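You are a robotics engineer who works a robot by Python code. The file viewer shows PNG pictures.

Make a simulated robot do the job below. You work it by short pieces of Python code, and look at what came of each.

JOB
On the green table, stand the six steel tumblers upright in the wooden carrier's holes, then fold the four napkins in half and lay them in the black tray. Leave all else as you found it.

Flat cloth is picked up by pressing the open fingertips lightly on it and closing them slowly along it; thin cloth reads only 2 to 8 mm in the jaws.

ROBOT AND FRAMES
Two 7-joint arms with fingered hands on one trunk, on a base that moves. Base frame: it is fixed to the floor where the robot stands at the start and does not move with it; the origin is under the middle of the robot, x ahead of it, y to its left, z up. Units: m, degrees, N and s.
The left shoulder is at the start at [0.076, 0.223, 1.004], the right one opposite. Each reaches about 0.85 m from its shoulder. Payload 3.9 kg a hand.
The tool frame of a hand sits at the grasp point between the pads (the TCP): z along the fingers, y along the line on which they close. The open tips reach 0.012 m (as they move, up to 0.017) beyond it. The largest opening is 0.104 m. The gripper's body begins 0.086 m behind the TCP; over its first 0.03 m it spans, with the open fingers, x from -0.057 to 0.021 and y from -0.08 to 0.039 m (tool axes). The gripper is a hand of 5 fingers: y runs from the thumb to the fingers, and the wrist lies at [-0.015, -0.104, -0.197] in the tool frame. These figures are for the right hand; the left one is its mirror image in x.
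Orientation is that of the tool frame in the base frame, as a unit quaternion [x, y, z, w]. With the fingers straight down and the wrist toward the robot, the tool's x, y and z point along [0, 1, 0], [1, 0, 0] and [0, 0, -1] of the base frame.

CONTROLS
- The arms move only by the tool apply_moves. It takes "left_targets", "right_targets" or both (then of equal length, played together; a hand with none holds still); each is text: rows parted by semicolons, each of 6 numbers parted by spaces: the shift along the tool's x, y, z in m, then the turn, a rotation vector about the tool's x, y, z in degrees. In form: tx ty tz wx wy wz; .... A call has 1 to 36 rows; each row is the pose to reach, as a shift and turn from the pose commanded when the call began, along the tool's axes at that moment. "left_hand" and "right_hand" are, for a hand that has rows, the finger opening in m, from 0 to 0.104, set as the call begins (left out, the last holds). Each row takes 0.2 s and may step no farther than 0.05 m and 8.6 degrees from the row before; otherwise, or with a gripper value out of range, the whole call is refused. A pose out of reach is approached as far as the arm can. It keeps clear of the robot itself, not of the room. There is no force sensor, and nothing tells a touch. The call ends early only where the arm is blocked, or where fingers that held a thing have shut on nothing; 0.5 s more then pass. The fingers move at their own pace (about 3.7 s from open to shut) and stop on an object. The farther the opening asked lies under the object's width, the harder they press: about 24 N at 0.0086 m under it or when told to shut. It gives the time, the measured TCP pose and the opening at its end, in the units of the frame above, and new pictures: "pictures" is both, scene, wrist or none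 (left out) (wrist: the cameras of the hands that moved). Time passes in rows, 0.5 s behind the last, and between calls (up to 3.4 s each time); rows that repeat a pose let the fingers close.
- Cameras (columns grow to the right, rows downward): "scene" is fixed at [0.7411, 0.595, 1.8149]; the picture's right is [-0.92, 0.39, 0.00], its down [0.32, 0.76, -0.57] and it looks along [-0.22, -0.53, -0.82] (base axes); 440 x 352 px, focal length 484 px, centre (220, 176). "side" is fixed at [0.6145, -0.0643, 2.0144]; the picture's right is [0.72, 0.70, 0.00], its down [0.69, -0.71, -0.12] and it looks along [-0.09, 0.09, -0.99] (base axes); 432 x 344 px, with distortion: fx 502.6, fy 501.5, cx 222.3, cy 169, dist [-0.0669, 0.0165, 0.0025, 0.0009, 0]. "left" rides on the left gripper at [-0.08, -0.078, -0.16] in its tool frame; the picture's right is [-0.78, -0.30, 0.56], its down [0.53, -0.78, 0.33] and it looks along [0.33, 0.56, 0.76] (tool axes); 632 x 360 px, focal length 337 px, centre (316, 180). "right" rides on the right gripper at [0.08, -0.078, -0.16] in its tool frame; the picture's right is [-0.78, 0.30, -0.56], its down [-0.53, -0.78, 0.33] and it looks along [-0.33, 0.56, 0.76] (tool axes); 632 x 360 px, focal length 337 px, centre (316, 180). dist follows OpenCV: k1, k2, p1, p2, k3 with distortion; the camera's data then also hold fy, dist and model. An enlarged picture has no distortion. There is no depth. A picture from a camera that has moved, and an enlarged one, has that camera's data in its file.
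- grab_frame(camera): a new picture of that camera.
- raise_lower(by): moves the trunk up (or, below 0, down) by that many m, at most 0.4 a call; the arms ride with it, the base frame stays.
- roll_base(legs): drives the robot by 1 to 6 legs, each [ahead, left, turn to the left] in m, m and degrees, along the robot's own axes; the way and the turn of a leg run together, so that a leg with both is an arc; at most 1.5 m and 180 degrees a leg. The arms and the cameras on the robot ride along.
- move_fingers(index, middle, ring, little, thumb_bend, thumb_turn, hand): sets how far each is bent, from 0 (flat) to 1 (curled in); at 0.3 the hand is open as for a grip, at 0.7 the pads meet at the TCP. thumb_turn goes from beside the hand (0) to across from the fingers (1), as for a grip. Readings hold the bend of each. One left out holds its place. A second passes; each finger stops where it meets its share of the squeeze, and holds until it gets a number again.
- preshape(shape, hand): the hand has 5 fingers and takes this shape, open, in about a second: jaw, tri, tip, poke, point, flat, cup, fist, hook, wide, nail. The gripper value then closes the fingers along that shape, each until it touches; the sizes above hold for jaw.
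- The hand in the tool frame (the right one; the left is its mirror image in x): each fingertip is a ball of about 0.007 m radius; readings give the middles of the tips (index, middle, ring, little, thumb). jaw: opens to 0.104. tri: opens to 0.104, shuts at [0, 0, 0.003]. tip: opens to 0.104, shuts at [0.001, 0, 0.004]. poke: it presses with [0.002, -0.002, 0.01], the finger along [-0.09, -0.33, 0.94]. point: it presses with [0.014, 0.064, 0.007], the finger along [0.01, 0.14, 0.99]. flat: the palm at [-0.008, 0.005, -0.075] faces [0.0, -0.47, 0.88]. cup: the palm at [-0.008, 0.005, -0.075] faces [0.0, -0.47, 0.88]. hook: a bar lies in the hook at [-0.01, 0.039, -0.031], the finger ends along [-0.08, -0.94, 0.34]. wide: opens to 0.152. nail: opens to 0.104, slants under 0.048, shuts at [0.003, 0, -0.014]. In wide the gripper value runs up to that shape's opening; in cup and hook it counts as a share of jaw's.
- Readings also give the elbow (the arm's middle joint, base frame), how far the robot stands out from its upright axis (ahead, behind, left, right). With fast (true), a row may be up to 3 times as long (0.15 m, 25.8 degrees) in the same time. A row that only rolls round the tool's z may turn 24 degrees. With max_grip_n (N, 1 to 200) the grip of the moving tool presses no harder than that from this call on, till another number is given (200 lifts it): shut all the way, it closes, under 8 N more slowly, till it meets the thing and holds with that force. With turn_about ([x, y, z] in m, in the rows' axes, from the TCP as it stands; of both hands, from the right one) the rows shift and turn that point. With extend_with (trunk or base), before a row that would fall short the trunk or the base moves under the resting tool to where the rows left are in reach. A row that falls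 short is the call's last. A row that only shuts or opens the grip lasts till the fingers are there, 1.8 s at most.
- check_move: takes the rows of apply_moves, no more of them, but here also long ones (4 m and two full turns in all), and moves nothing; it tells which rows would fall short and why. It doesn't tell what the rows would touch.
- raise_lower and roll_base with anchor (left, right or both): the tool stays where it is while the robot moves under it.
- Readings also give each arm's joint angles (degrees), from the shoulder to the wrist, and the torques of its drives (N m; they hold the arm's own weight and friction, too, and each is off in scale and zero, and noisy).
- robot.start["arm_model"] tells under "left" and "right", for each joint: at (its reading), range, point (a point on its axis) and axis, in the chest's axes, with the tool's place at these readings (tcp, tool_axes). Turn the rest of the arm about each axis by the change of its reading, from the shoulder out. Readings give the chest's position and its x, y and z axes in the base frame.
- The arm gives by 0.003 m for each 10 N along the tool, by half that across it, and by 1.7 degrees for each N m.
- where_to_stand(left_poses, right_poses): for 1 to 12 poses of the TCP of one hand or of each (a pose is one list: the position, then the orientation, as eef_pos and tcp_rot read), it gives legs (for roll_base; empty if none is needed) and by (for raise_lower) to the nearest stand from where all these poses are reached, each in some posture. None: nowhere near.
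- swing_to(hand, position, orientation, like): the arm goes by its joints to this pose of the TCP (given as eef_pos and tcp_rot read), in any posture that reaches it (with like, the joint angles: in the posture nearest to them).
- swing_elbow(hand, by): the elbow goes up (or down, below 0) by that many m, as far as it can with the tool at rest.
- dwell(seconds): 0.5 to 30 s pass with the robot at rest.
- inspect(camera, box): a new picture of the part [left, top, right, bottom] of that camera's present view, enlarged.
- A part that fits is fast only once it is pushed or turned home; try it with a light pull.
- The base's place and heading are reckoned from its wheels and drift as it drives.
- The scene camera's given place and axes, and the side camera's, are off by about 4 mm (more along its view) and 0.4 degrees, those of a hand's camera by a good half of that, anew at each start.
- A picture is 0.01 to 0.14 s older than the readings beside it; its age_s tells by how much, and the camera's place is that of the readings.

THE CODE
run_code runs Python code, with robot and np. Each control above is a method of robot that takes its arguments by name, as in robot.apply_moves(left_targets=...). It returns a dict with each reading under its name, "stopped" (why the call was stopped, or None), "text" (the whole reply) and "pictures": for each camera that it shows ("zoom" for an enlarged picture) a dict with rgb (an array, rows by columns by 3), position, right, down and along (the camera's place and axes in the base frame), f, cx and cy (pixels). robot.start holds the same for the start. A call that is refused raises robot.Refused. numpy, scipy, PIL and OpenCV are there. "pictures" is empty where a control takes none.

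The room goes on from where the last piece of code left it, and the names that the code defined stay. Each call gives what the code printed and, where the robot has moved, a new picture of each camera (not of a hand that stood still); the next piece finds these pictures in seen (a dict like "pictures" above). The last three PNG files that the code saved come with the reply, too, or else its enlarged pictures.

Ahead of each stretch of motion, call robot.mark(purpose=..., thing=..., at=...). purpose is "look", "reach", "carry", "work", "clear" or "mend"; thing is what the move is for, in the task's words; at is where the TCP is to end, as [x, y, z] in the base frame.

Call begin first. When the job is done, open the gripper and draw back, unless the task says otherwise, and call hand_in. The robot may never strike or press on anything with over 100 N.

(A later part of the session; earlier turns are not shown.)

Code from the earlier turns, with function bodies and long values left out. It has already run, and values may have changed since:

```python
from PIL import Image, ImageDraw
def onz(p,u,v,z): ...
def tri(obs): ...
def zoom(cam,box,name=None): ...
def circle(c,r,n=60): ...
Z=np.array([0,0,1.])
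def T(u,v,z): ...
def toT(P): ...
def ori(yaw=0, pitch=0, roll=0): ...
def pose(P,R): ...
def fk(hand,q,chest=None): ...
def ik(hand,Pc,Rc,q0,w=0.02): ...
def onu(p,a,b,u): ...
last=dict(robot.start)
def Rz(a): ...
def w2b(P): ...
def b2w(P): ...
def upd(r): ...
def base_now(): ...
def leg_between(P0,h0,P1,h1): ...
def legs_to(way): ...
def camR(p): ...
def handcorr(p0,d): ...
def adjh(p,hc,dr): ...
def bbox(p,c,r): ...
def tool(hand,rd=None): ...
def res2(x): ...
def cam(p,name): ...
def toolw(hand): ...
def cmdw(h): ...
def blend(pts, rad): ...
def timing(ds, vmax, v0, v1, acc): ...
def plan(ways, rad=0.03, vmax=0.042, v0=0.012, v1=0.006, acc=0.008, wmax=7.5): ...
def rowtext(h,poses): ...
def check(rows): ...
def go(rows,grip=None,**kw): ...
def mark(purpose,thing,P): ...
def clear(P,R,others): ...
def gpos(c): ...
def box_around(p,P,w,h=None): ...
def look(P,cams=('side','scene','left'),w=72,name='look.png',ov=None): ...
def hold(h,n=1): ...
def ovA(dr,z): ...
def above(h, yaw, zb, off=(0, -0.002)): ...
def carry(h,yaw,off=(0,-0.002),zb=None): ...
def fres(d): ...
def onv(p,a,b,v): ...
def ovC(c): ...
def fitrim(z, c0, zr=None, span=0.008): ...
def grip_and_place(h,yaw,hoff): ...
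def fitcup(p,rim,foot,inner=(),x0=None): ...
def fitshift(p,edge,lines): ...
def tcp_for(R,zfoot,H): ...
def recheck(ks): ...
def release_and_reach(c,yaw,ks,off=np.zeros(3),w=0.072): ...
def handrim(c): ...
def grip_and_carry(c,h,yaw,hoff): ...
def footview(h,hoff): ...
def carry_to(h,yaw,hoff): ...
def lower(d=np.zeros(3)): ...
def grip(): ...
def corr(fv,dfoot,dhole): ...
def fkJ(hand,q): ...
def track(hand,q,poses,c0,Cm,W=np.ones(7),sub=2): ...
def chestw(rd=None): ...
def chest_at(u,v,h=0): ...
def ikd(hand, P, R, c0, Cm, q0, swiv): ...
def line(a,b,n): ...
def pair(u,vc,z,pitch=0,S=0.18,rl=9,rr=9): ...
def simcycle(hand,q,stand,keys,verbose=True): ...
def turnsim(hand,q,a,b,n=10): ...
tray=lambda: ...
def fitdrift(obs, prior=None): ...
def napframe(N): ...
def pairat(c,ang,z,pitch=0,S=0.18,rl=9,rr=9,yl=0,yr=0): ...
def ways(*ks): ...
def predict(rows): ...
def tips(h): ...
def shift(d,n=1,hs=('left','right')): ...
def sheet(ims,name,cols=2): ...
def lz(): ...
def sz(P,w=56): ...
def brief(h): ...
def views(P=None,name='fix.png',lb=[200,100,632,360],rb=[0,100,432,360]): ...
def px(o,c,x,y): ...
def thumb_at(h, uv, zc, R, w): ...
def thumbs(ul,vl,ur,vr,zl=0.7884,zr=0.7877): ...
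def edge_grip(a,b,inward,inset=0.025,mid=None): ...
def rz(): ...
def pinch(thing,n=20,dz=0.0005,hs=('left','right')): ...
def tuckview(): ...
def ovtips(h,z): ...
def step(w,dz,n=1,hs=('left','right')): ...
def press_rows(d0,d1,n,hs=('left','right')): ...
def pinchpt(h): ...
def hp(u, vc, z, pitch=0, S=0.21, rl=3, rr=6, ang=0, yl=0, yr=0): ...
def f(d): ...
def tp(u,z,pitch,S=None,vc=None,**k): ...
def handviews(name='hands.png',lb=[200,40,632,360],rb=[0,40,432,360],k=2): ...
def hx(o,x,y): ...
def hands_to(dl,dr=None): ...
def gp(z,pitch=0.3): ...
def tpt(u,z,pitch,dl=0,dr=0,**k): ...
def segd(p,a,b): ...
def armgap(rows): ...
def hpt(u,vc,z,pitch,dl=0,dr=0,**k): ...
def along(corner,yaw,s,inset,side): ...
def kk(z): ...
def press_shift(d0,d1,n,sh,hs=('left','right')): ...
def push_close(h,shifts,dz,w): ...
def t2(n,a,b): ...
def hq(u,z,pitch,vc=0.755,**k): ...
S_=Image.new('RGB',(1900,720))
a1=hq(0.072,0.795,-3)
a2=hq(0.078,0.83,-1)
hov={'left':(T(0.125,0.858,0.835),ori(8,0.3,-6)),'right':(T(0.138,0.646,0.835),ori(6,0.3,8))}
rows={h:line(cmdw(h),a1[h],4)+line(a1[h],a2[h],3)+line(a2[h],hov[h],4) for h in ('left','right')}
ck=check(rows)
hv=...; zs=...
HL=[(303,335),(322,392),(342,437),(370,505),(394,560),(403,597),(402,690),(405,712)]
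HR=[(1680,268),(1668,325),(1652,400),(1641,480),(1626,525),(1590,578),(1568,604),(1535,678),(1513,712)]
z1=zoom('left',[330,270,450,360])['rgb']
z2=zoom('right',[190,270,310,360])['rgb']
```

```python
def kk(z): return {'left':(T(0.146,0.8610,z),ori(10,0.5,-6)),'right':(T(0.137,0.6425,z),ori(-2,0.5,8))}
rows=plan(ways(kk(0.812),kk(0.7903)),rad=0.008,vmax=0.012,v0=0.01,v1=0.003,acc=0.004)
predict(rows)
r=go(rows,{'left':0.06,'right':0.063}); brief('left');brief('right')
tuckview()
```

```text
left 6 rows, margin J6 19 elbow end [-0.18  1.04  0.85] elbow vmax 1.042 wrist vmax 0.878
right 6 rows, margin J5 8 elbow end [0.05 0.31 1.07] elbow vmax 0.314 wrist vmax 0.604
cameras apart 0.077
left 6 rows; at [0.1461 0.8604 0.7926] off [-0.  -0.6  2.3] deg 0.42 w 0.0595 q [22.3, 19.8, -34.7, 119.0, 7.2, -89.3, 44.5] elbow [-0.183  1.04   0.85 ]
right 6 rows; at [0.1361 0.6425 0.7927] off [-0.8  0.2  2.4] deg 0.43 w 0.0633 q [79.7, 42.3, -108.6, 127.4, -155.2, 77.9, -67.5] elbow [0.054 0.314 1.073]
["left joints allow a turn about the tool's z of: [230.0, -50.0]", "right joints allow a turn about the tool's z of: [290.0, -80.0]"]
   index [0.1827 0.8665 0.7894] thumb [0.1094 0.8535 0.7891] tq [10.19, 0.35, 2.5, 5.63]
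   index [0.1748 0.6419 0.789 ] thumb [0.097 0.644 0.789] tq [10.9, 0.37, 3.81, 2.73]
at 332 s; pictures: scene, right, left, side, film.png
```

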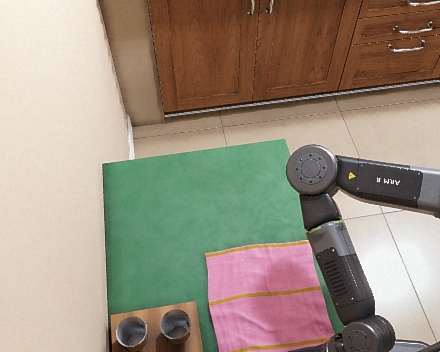

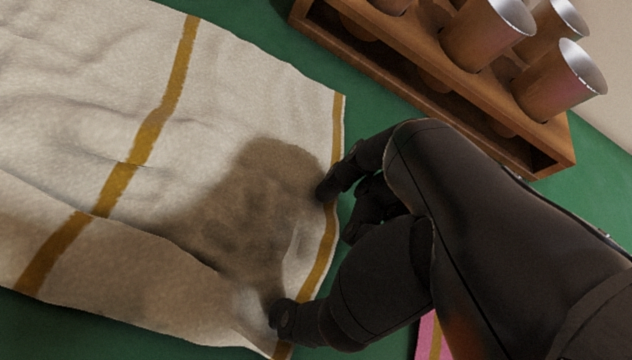

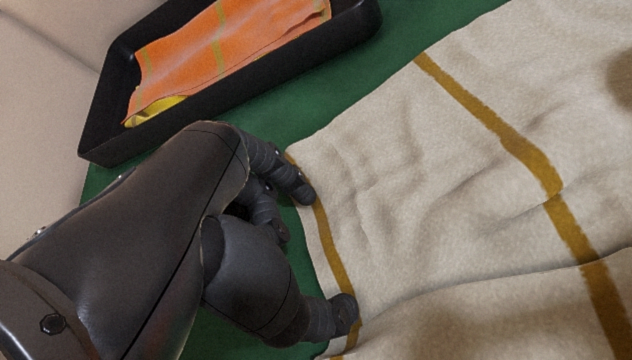

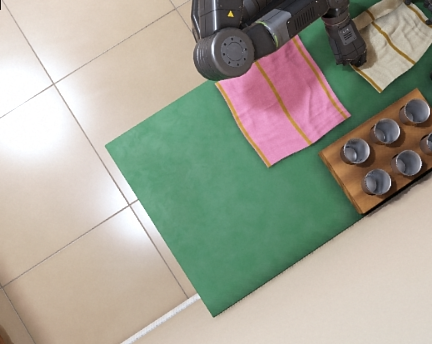

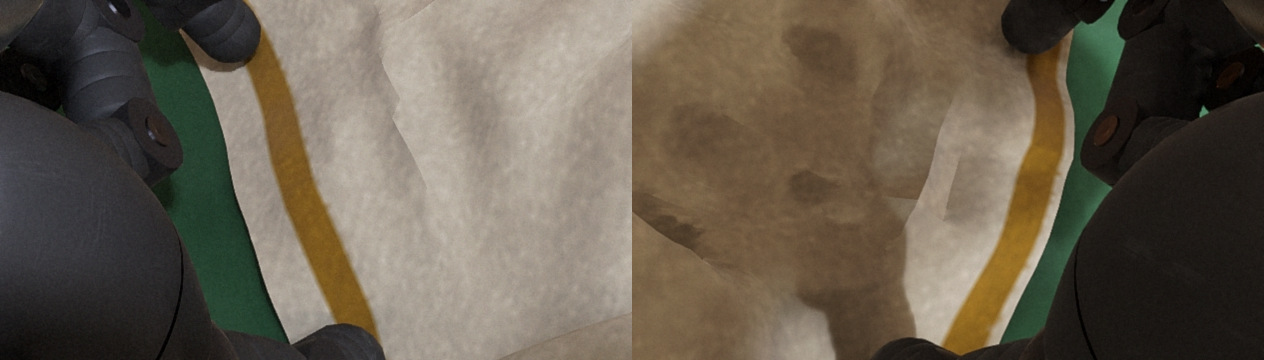

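```python
def push2(sh,dz,w):
    rows={}
    for h in sh:
        Pm,_=toolw(h); P,R=cmdw(h); y=R[:,1].copy(); y[2]=0
        rows[h]=[(np.r_[(P+y*s)[:2],Pm[2]-d],R) for s,d in zip(sh[h],dz)]
    return go(rows,w)
r=push2({'left':[0.005,0.010,0.0135,0.015],'right':[0.004,0.008,0.011,0.012]},[0.0024,0.0026,0.0028,0.003],{'left':0.03,'right':0.032}); brief('left');brief('right')
tuckview()
```

```text
STOPPED: stopped in row 4 (left hand): the held thing left the tool; the commanded pose is now the measured one
  command reset
left 4 rows; at [0.1603 0.8625 0.7917] off [-0.7 -1.   2.1] deg 0.41 w 0.029 q [23.9, 19.1, -34.2, 116.3, 8.2, -88.4, 43.6] elbow [-0.173  1.038  0.852]
  command reset
right 4 rows; at [0.1467 0.6424 0.7918] off [-2.1  0.8  2.1] deg 0.89 w 0.0259 q [80.3, 42.5, -108.1, 125.6, -153.6, 75.8, -69.1] elbow [0.054 0.312 1.075]
["left joints allow a turn about the tool's z of: [230.0, -50.0]", "right joints allow a turn about the tool's z of: [290.0, -80.0]", 'stopped in row 4 (left hand): the held thing left the tool; the commanded pose is now the measured one']
   index [0.173  0.8639 0.7906] thumb [0.1419 0.8585 0.7912] tq [11.59, 0.1, 2.55, 7.29]
   index [0.1608 0.6437 0.789 ] thumb [0.1275 0.6444 0.7894] tq [11.89, 0.6, 4.95, 2.52]
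at 334 s; pictures: scene, right, left, side, film.png
```

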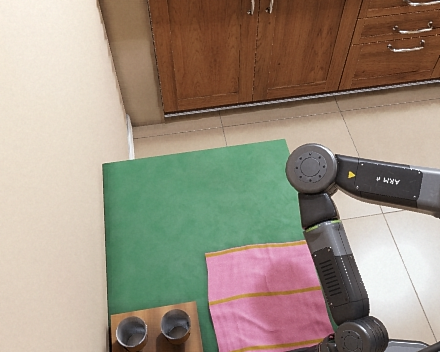

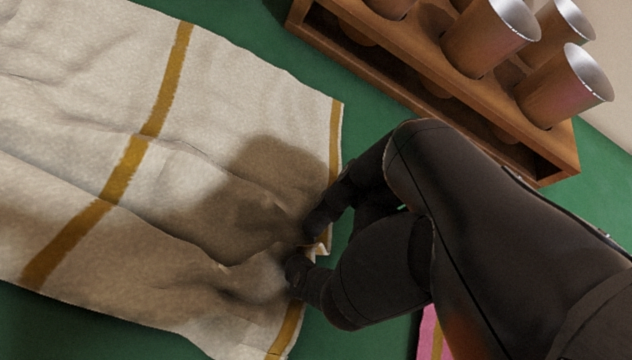

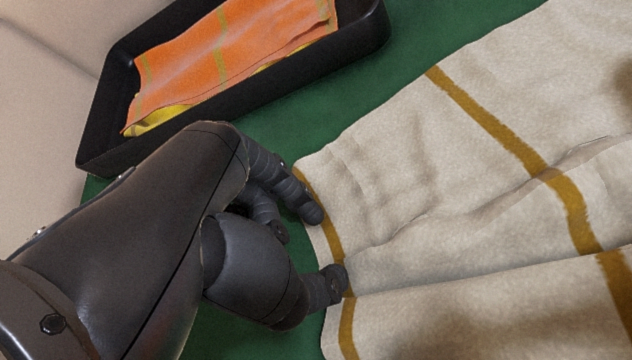

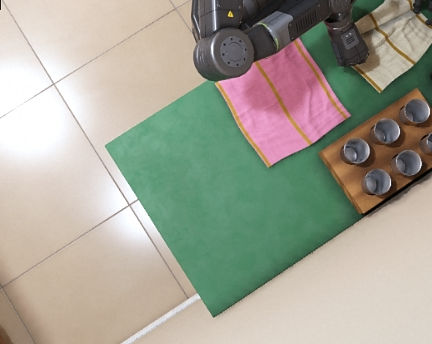

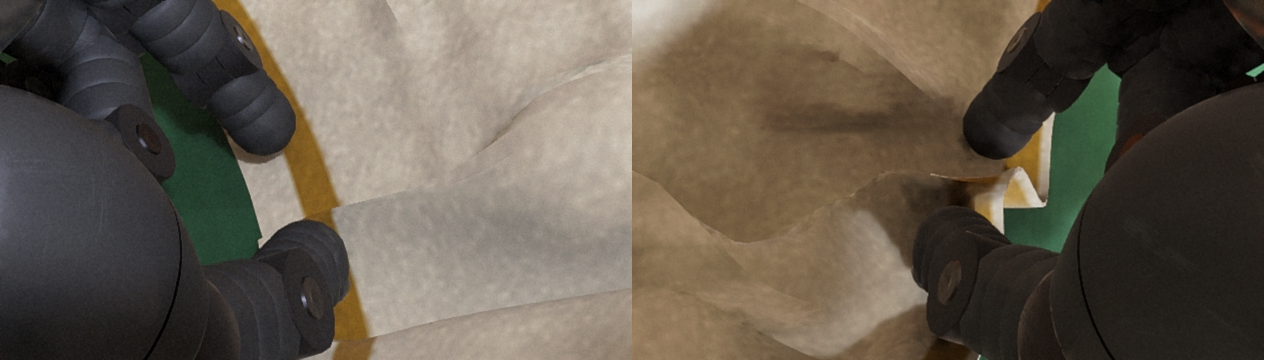

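```python
r=push_close('right',[0.003,0.005,0.005,0.005,0.005,0.005],[0.001,0.0015,0.002,0.002,0.002,0.002],0); brief('right')
sheet([zoom('right',[217,185,377,305])['rgb'],zoom('right',[267,225,347,285])['rgb']],'film.png')
```

```text
right 6 rows; at [0.1506 0.6431 0.7916] off [-0.9  1.1  1.8] deg 0.11 w 0.0101 q [80.4, 42.4, -108.0, 124.7, -153.4, 75.1, -69.5] elbow [0.055 0.313 1.075]
["right joints allow a turn about the tool's z of: [290.0, -80.0]"]
   index [0.1542 0.6449 0.7898] thumb [0.1399 0.6439 0.7894] tq [11.67, 0.85, 4.46, 1.33]
at 336 s; pictures: scene, right, left, side, film.png
```

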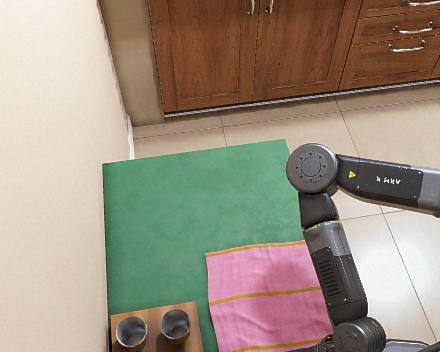

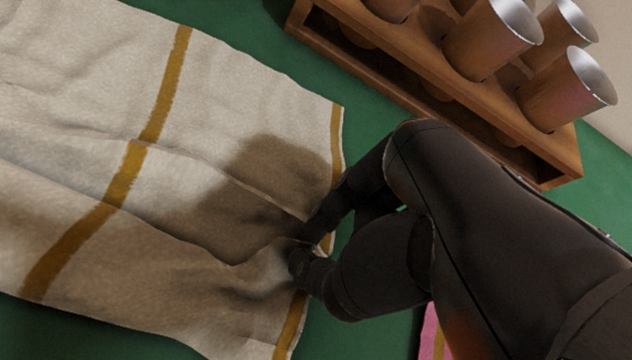

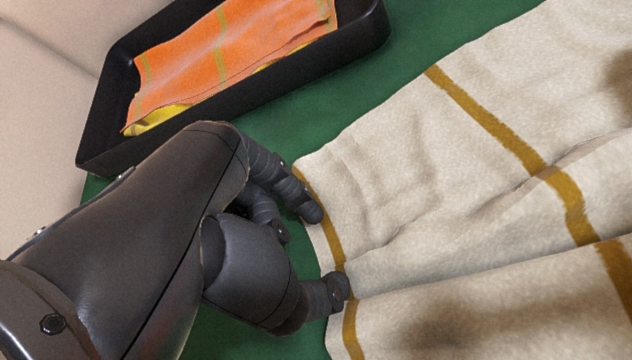

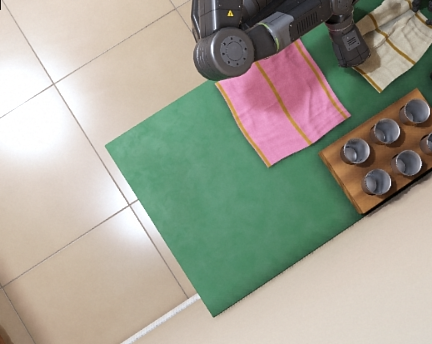

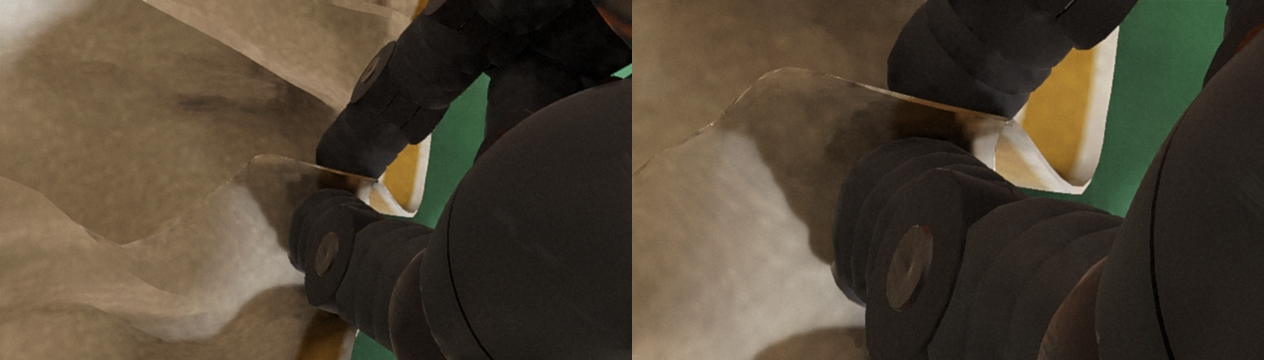

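```python
brief('left'); print(last['left_gripper_width'])
zl=cam(zoom('left',[270,190,430,350]),'left'); z2=cam(zoom('left',[295,235,375,315]),'left')
S_=Image.new('RGB',(1900,720)); S_.paste(Image.fromarray(zl['rgb']).resize((zl['rgb'].shape[1]*3//2,zl['rgb'].shape[0]*3//2)),(0,0)); S_.paste(Image.fromarray(z2['rgb']).resize((z2['rgb'].shape[1]*3//2,z2['rgb'].shape[0]*3//2)),(950,0)); S_.save('film.png')
```

```text
index [0.1826 0.8673 0.789 ] thumb [0.1362 0.8591 0.7891] tq [10.37, 0.6, 2.37, 7.53]
0.0325
at 336 s; pictures: film.png
```

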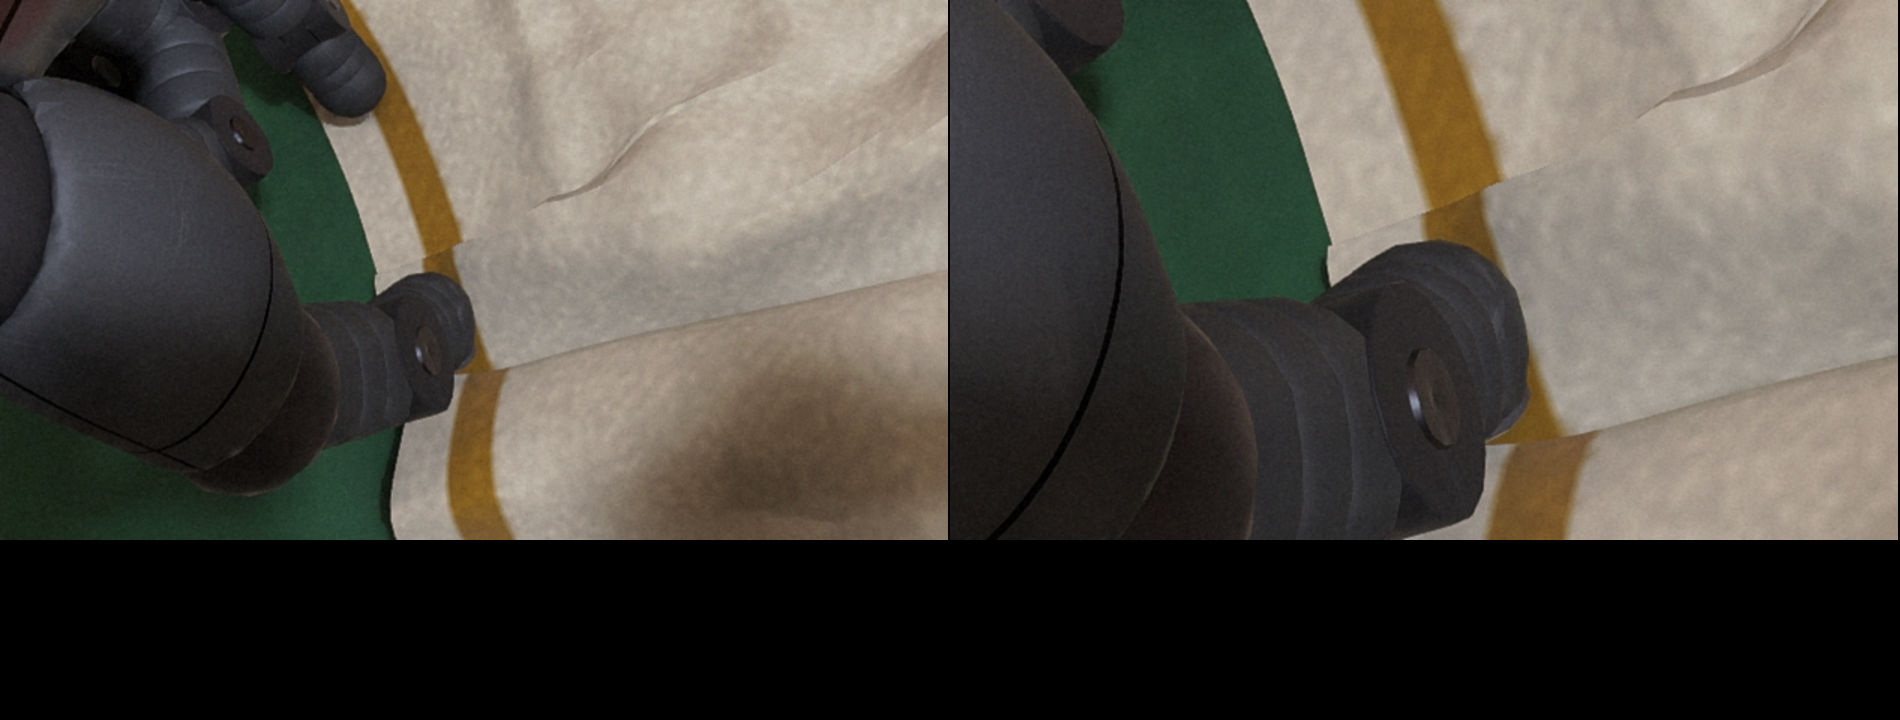

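```python
mark('work','white napkin',T(0.152,0.641,0.835))
P,R=cmdw('right')
rows=plan({'right':[(T(0.153,0.641,0.835),ori(0,0.5,7))]},vmax=0.01,v0=0.004,v1=0.006,acc=0.003)
r=go(rows); brief('right'); brief('left')
hv=handviews()
```

```text
right 6 rows; at [0.1524 0.6417 0.8346] off [-0.4  0.8 -0.4] deg 0.25 w 0.0101 q [85.6, 43.5, -105.4, 128.5, -147.2, 78.3, -73.2] elbow [0.057 0.309 1.099]
["right joints allow a turn about the tool's z of: [290.0, -70.0]"]
   index [0.1581 0.6432 0.8329] thumb [0.1424 0.6418 0.8327] tq [13.28, 0.81, 5.68, 2.25]
   index [0.1824 0.8671 0.7889] thumb [0.1368 0.8585 0.7892] tq [11.45, 0.21, 2.89, 6.46]
at 337 s; pictures: scene, right, side, hands.png
```

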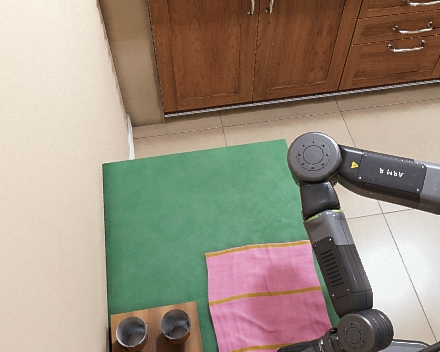

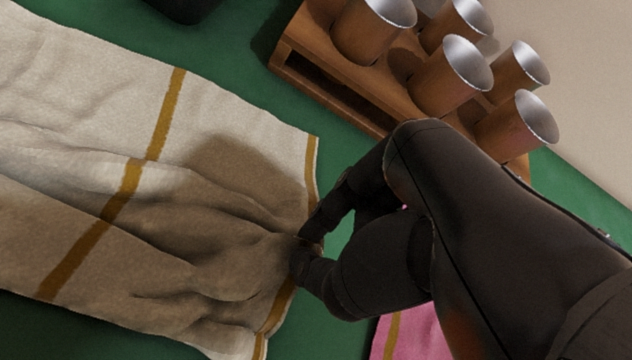

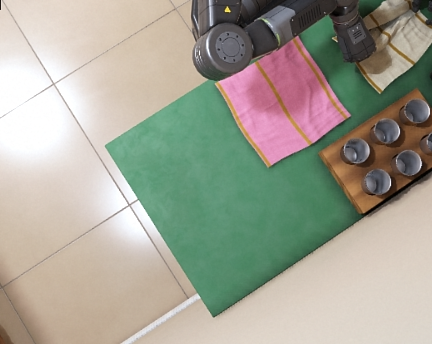

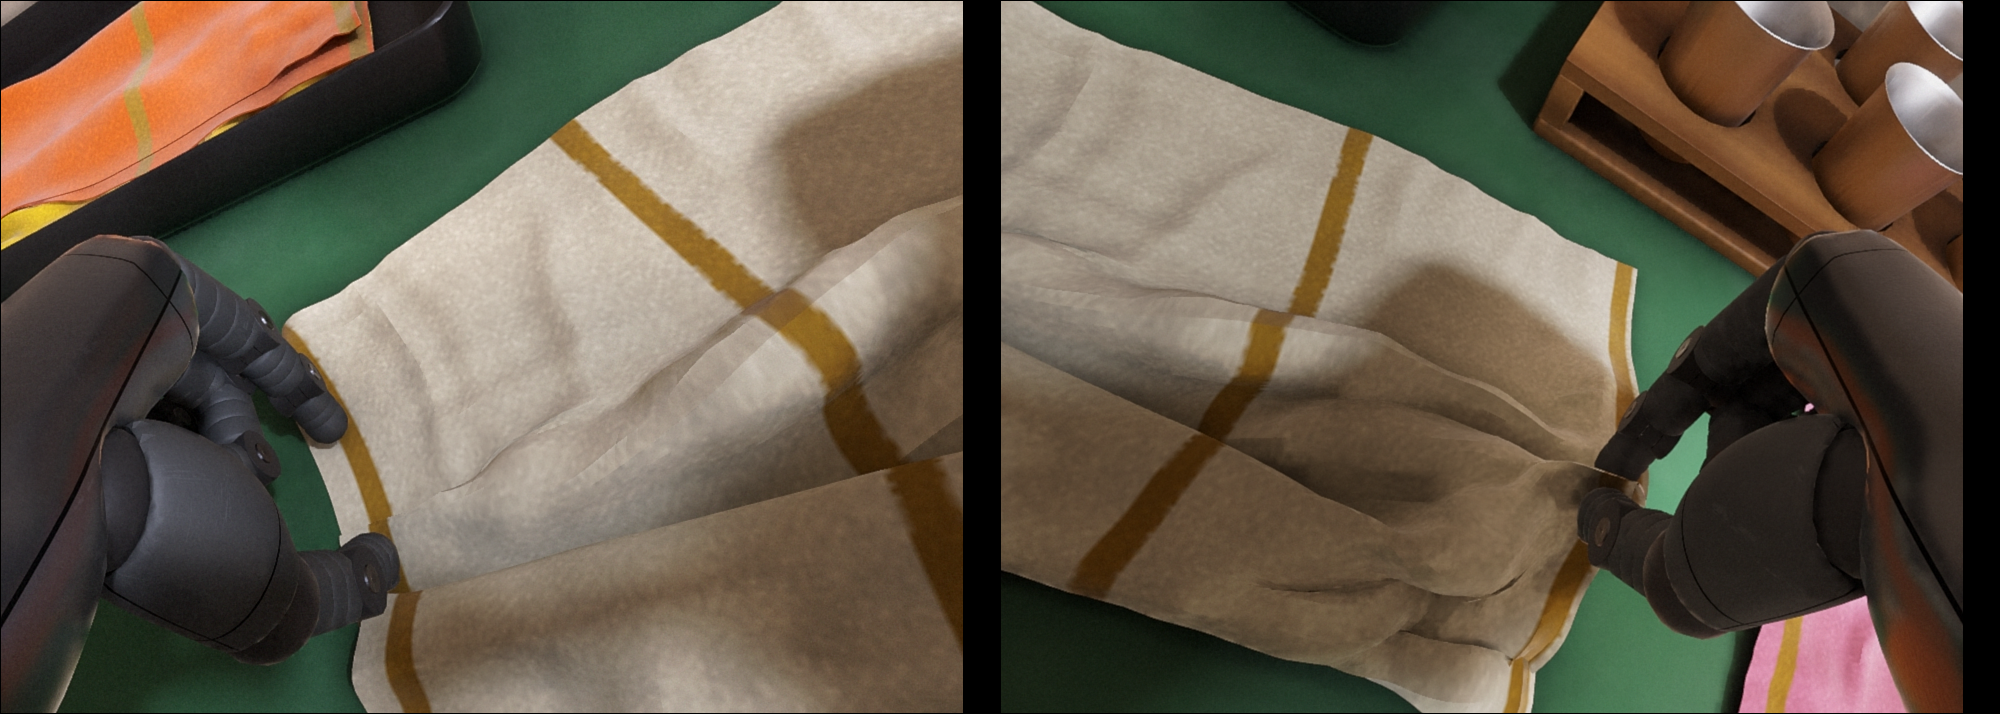

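```python
mark('reach','white napkin',T(0.145,0.860,0.791))
RL=ori(10,0.5,-6); P,R=cmdw('left'); cc=(0.1685,0.8640)
rl=line((P,R),(P+0.007*Z,RL),2)+line((P+0.007*Z,RL),(T(*cc,0.799),RL),3)+line((T(*cc,0.799),RL),(T(*cc,0.7903),RL),3)
r=go({'left':rl},{'left':0.055}); brief('left')
zl=cam(zoom('left',[265,165,425,325]),'left'); Image.fromarray(zl['rgb']).resize((zl['rgb'].shape[1]*3//2,zl['rgb'].shape[0]*3//2)).save('film.png')
```

```text
left 8 rows; at [0.169  0.8642 0.7924] off [0.6 0.1 2.1] deg 0.2 w 0.056 q [25.2, 18.6, -34.2, 114.5, 8.3, -88.2, 42.9] elbow [-0.166  1.035  0.854]
["left joints allow a turn about the tool's z of: [230.0, -60.0]"]
   index [0.2038 0.8695 0.7893] thumb [0.1344 0.8577 0.7887] tq [10.43, 0.2, 2.81, 6.43]
at 339 s; pictures: scene, left, side, film.png
```

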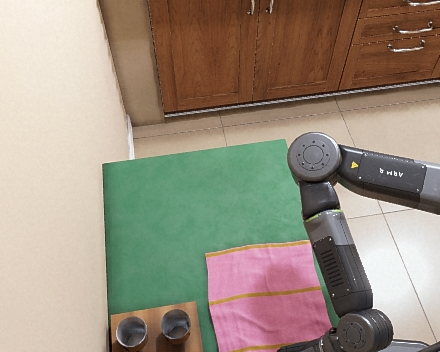

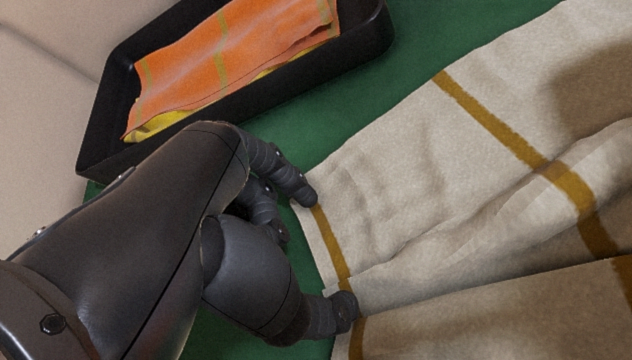

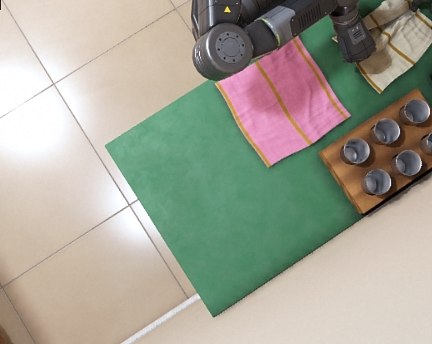

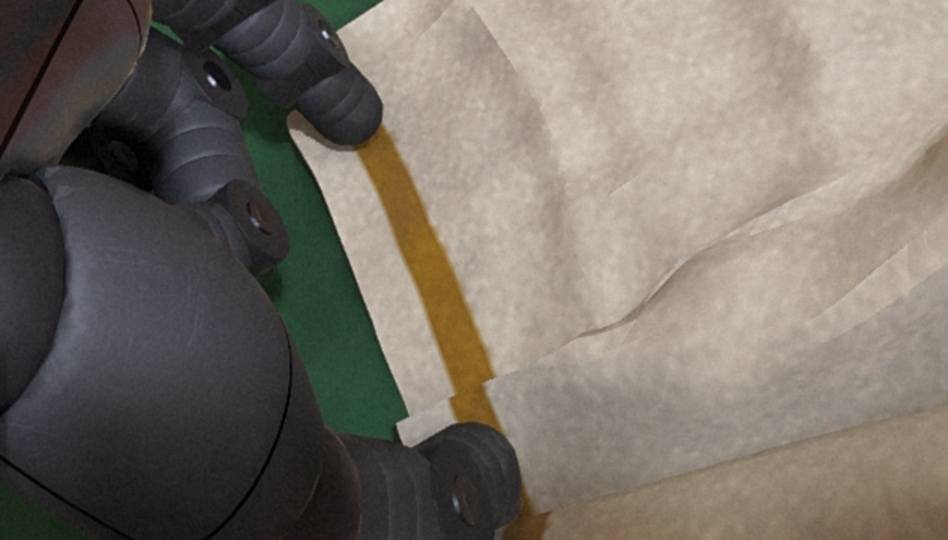

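```python
r=push_close('left',[-0.005,-0.009,-0.013,-0.016,-0.019,-0.021,-0.022,-0.022,-0.022,-0.022],[0.0024,0.0025,0.0025,0.0026,0.0027,0.0028,0.0028,0.0028,0.0026,0.0024],0); brief('left'); print(last['right_gripper_width'])
sheet([zoom('left',[255,185,415,305])['rgb'],zoom('left',[285,225,365,285])['rgb']],'film.png')
```

```text
left 10 rows; at [0.1461 0.8603 0.7926] off [-0.7  0.3  2.6] deg 0.14 w 0.0178 q [22.4, 19.4, -34.6, 118.8, 7.0, -89.8, 44.0] elbow [-0.181  1.038  0.849]
["left joints allow a turn about the tool's z of: [230.0, -50.0]"]
   index [0.1626 0.8623 0.7903] thumb [0.1346 0.858  0.7904] tq [10.99, 1.16, 2.5, 6.33]
0.0101
at 342 s; pictures: scene, left, side, film.png
```

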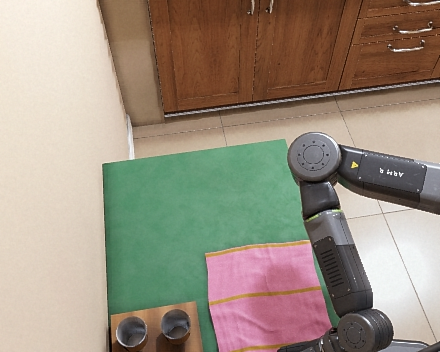

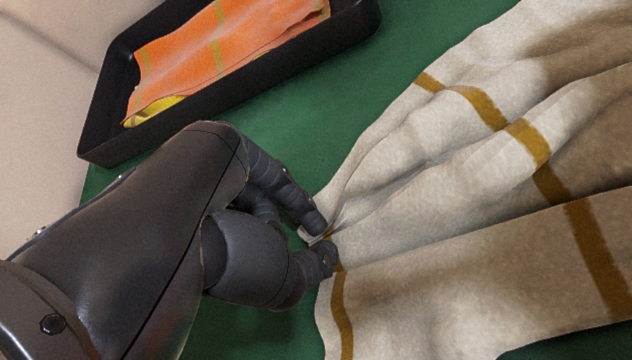

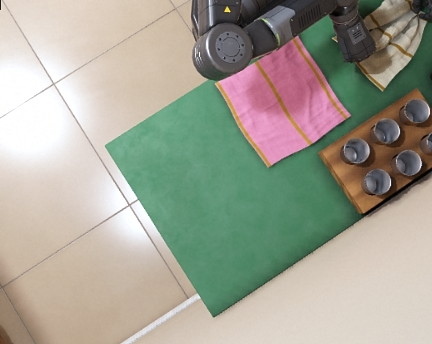

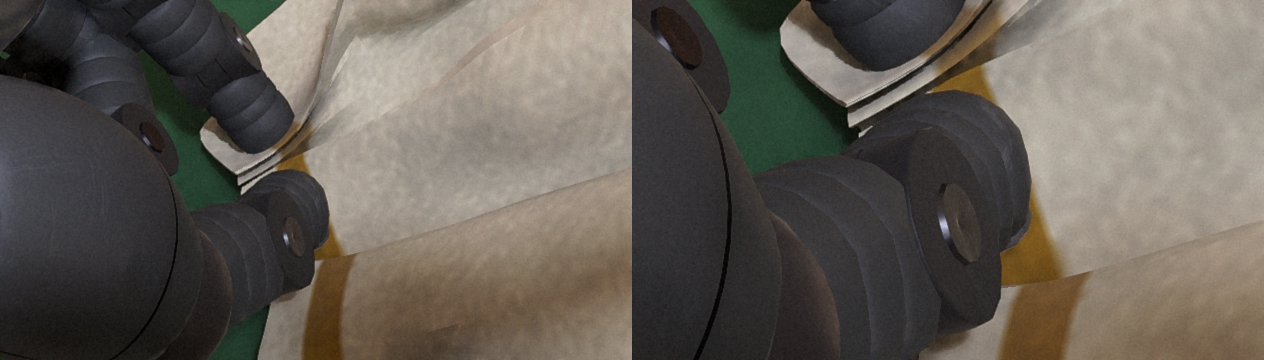

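```python
mark('mend','white napkin',T(0.15,0.862,0.812))
P,R=cmdw('left')
rl=line((P,R),(T(0.148,0.861,0.80),R),2)+line((T(0.148,0.861,0.80),R),(T(0.15,0.862,0.814),R),3)
r=go({'left':rl},{'left':0.05}); brief('left')
hv=handviews()
zl=cam(zoom('left',[265,165,425,325]),'left'); Image.fromarray(zl['rgb']).resize((zl['rgb'].shape[1]*3//2,zl['rgb'].shape[0]*3//2)).save('film.png')
zs=cam(zoom('side',[352,0,432,80]),'side'); Image.fromarray(zs['rgb']).resize((zs['rgb'].shape[1]*2,zs['rgb'].shape[0]*2)).save('side.png')
```

```text
left 5 rows; at [0.1502 0.8626 0.814 ] off [ 0.4  0.6 -0. ] deg 0.23 w 0.0493 q [24.8, 18.8, -33.6, 120.2, 8.4, -93.5, 43.3] elbow [-0.169  1.037  0.854]
["left joints allow a turn about the tool's z of: [230.0, -40.0]"]
   index [0.1818 0.8675 0.8104] thumb [0.1179 0.8569 0.8102] tq [11.83, -0.31, 2.56, 7.46]
at 344 s; pictures: scene, left, side, hands.png, film.png, side.png
```

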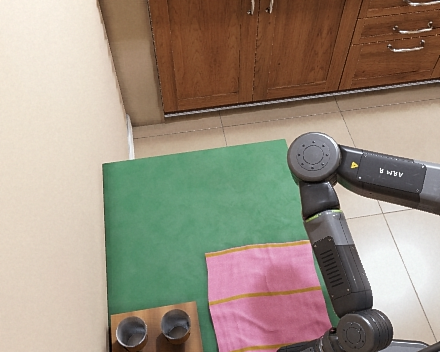

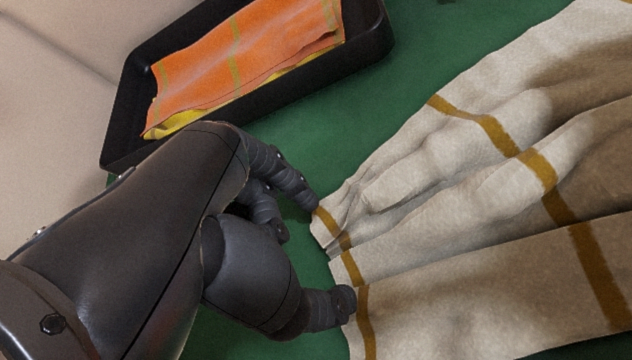

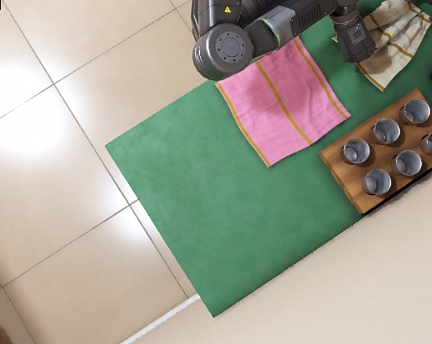

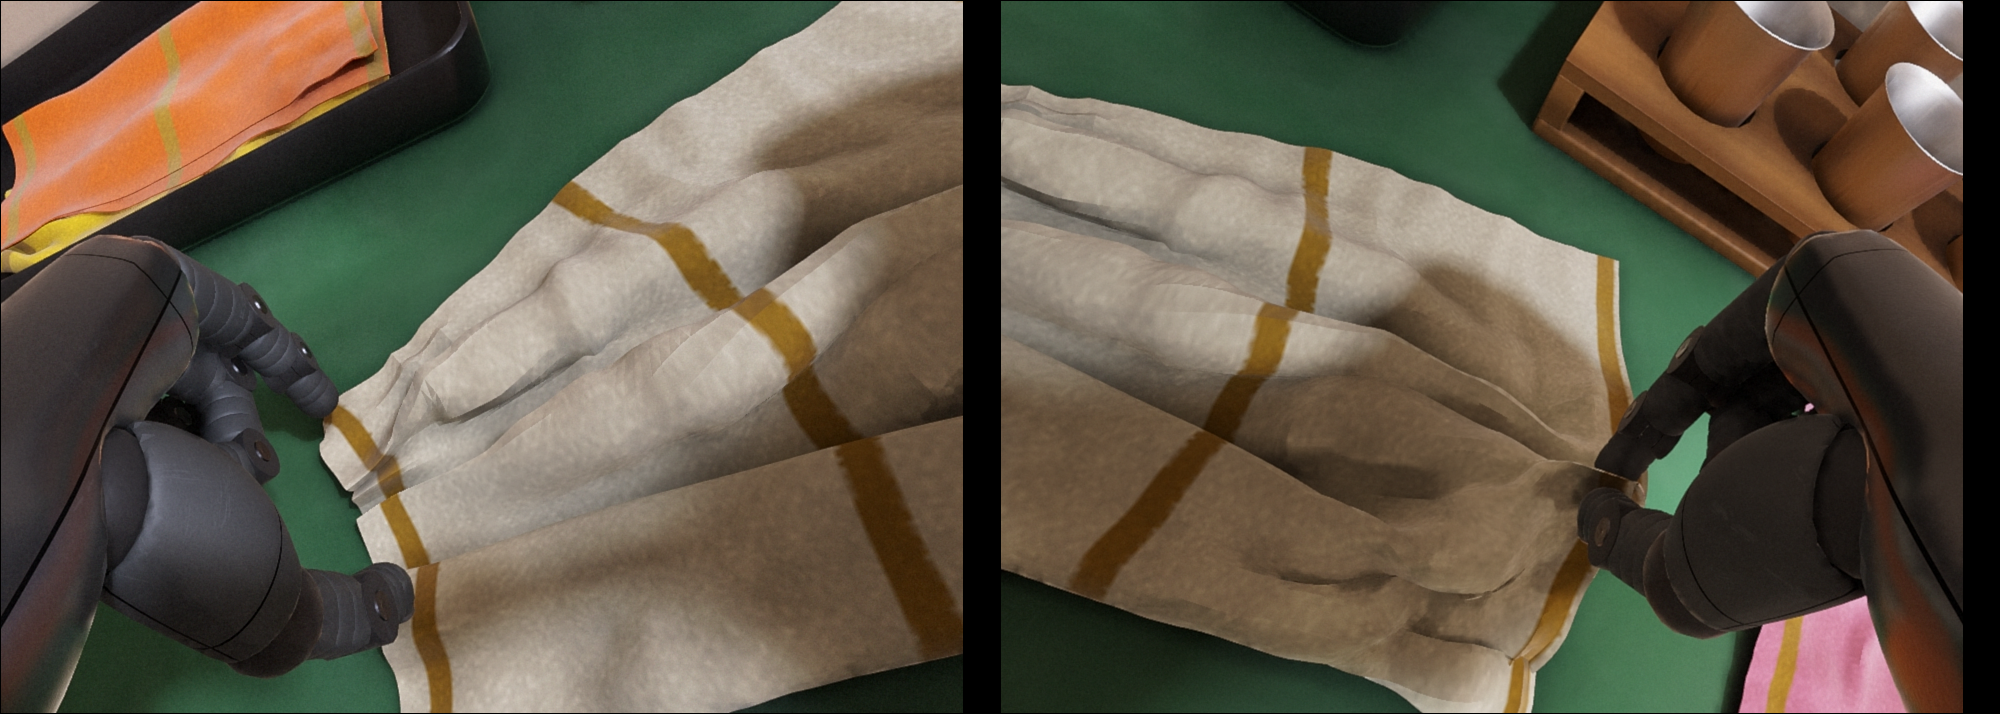

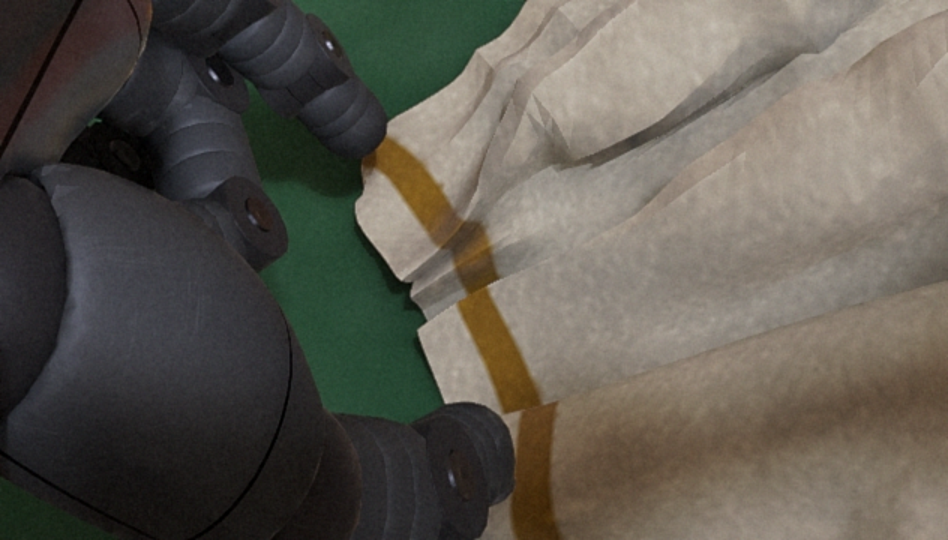

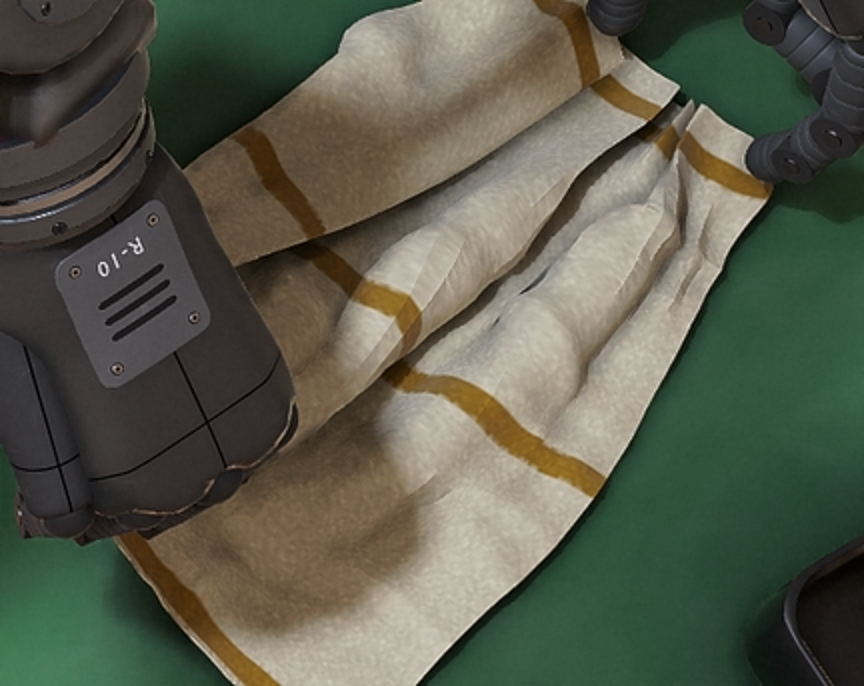

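```python
mark('work','white napkin',T(0.150,0.636,0.875))
rows=plan({'right':[(T(0.150,0.636,0.875),ori(0,1.5,7))]},vmax=0.012,v0=0.006,v1=0.006,acc=0.003)
predict(rows)
r=go(rows); brief('right')
hv=handviews()
zs=cam(zoom('side',[372,0,432,50]),'side'); Image.fromarray(zs['rgb']).resize((zs['rgb'].shape[1]*2,zs['rgb'].shape[0]*2)).save('side.png')
```

```text
right 5 rows, margin J4 12 elbow end [0.05 0.3  1.12] elbow vmax 0.306 wrist vmax 0.601
right 5 rows; at [0.15   0.6363 0.8752] off [0.1 0.2 0.2] deg 0.14 w 0.0101 q [90.0, 45.5, -102.4, 132.4, -141.9, 81.3, -74.8] elbow [0.053 0.299 1.12 ]
["right joints allow a turn about the tool's z of: [280.0, -60.0]"]
   index [0.1558 0.6378 0.8736] thumb [0.1401 0.6363 0.8731] tq [12.9, -0.12, 5.68, 2.18]
at 346 s; pictures: scene, right, side, hands.png, side.png
```

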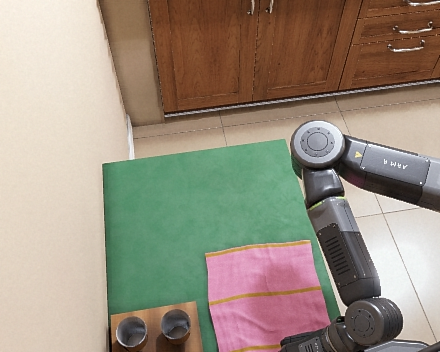

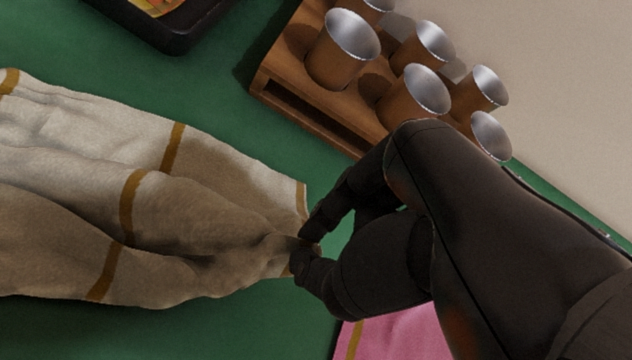

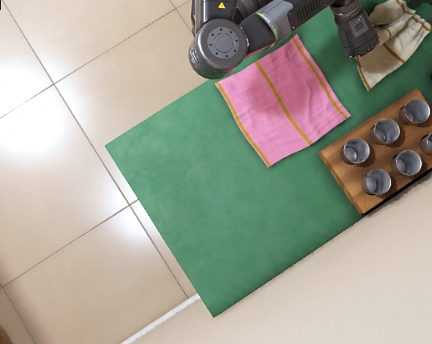

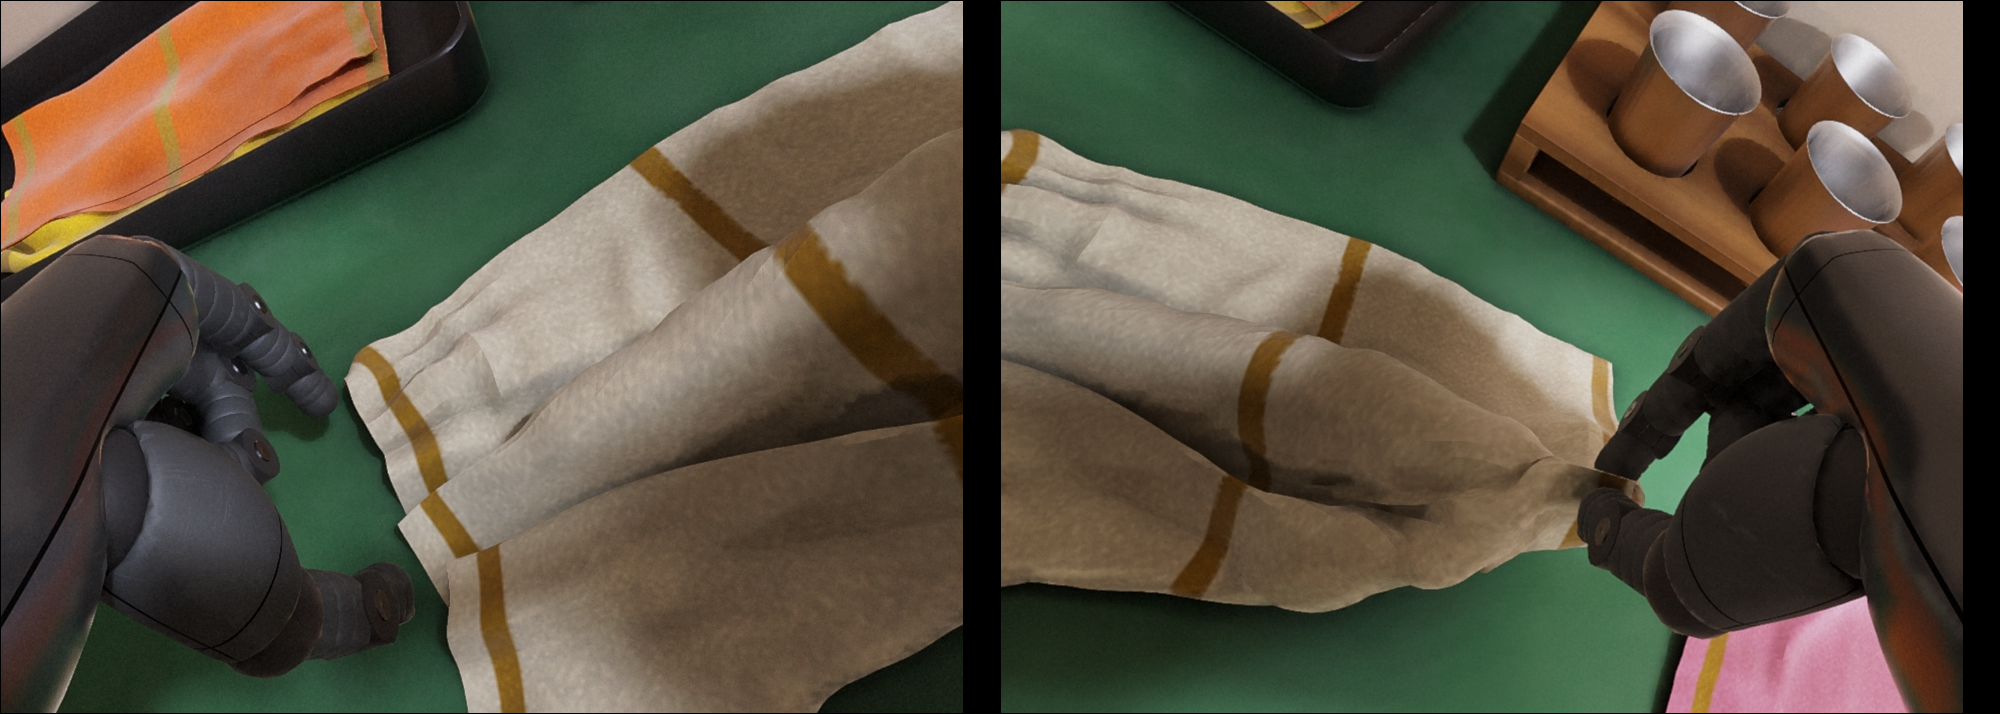

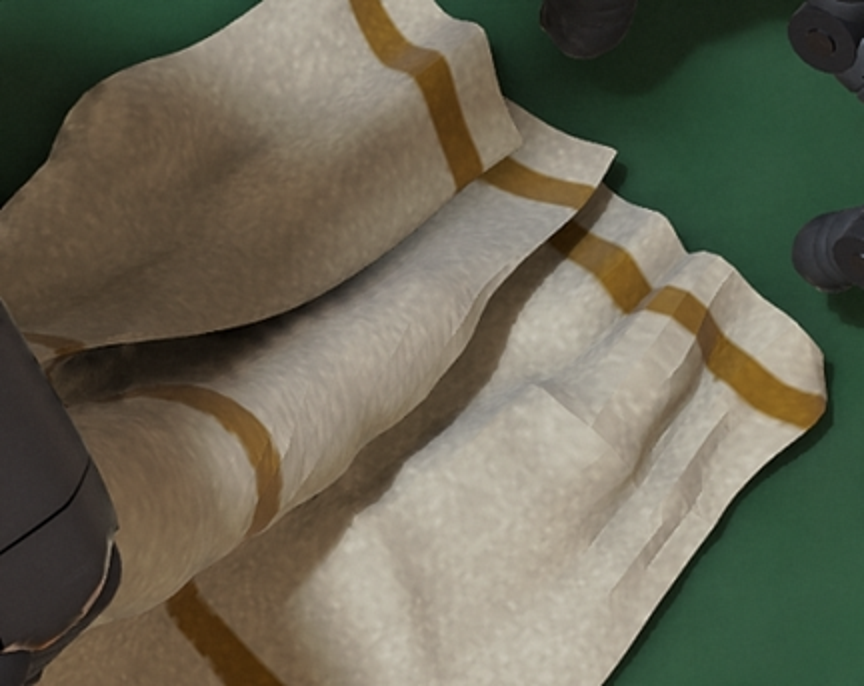

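```python
sd=lambda x,y:(zs,x/2,y/2)
t2('nose hem',hx(hv,398,526),sd(615,152))
t2('nose stripe',hx(hv,428,496),sd(590,198))
t2('nose2 hem',hx(hv,447,558),sd(521,143))
t2('nose2 stripe',hx(hv,487,548),sd(470,183))
t2('valley stripe',hx(hv,466,553),sd(497,170))
t2('lower stripe',hx(hv,436,480),sd(590,250))
t2('bump stripe',hx(hv,418,432),sd(672,298))
t2('FL stripe',hx(hv,362,350),sd(817,415))
t2('mid crest',hx(hv,795,238),hx(hv,1280,335))
# crest further in: search along the side camera's crest line
cr=np.array([(560,232),(520,268),(497,290),(470,335),(440,378),(400,415),(360,452)],float)
for p in [(470,468),(520,427),(570,383),(620,350)]:
    best=min(((tri([hx(hv,*p),sd(*(a+(b-a)*t))]) ) for a,b in zip(cr[:-1],cr[1:]) for t in np.linspace(0,1,15)),key=lambda x:x[1][0]); print(p,np.round(toT(best[0]),4),best[1])
```

```text
nose hem [0.1404 0.8558 0.7945] [0.0001, 0.0001]
nose stripe [0.1456 0.844  0.7974] [0.0006, 0.0006]
nose2 hem [0.1283 0.8442 0.7906] [0.0002, 0.0002]
nose2 stripe [0.1289 0.833  0.787 ] [0.0001, 0.0001]
valley stripe [0.1294 0.8397 0.7858] [0.0001, 0.0001]
lower stripe [0.1528 0.8433 0.7882] [0.0005, 0.0005]
bump stripe [0.1693 0.8462 0.7923] [0.0027, 0.0027]
FL stripe [0.2046 0.8576 0.7925] [0.0009, 0.0009]
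mid crest [0.1588 0.7417 0.8383] [0.001, 0.001]
(470, 468) [0.1493 0.8292 0.798 ] [0.0001, 0.0001]
(520, 427) [0.1541 0.8112 0.8034] [0.0, 0.0]
(570, 383) [0.1608 0.7948 0.8052] [0.0001, 0.0001]
(620, 350) [0.1635 0.78   0.8084] [0.0001, 0.0001]
at 346 s; pictures: none, as the robot has not moved
```

```python
mark('reach','white napkin',T(0.149,0.833,0.792))
RL=ori(15,0,-6); cc=(0.1485,0.8330)
rl=line(cmdw('left'),(T(*cc,0.812),RL),4)+line((T(*cc,0.812),RL),(T(*cc,0.7928),RL),4)
predict({'left':rl,'right':[cmdw('right')]*len(rl)})
r=go({'left':rl},{'left':0.028}); brief('left')
sheet([zoom('left',[255,185,415,305])['rgb'],zoom('side',[392,0,432,30])['rgb']],'film.png')
```

```text
left 8 rows, margin J6 17 elbow end [-0.17  1.01  0.84] elbow vmax 1.029 wrist vmax 0.869
right 8 rows, margin J4 12 elbow end [0.05 0.3  1.12] elbow vmax 0.299 wrist vmax 0.597
cameras apart 0.082
left 8 rows; at [0.1489 0.8335 0.7936] off [0.5 0.4 0.8] deg 0.27 w 0.0269 q [23.6, 13.9, -37.9, 117.1, 0.3, -94.3, 48.9] elbow [-0.168  1.008  0.844]
["left joints allow a turn about the tool's z of: [240.0, -40.0]"]
   index [0.169  0.8372 0.7893] thumb [0.1274 0.8268 0.7898] tq [11.69, -1.06, 2.23, 7.29]
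at 348 s; pictures: scene, left, side, film.png
```

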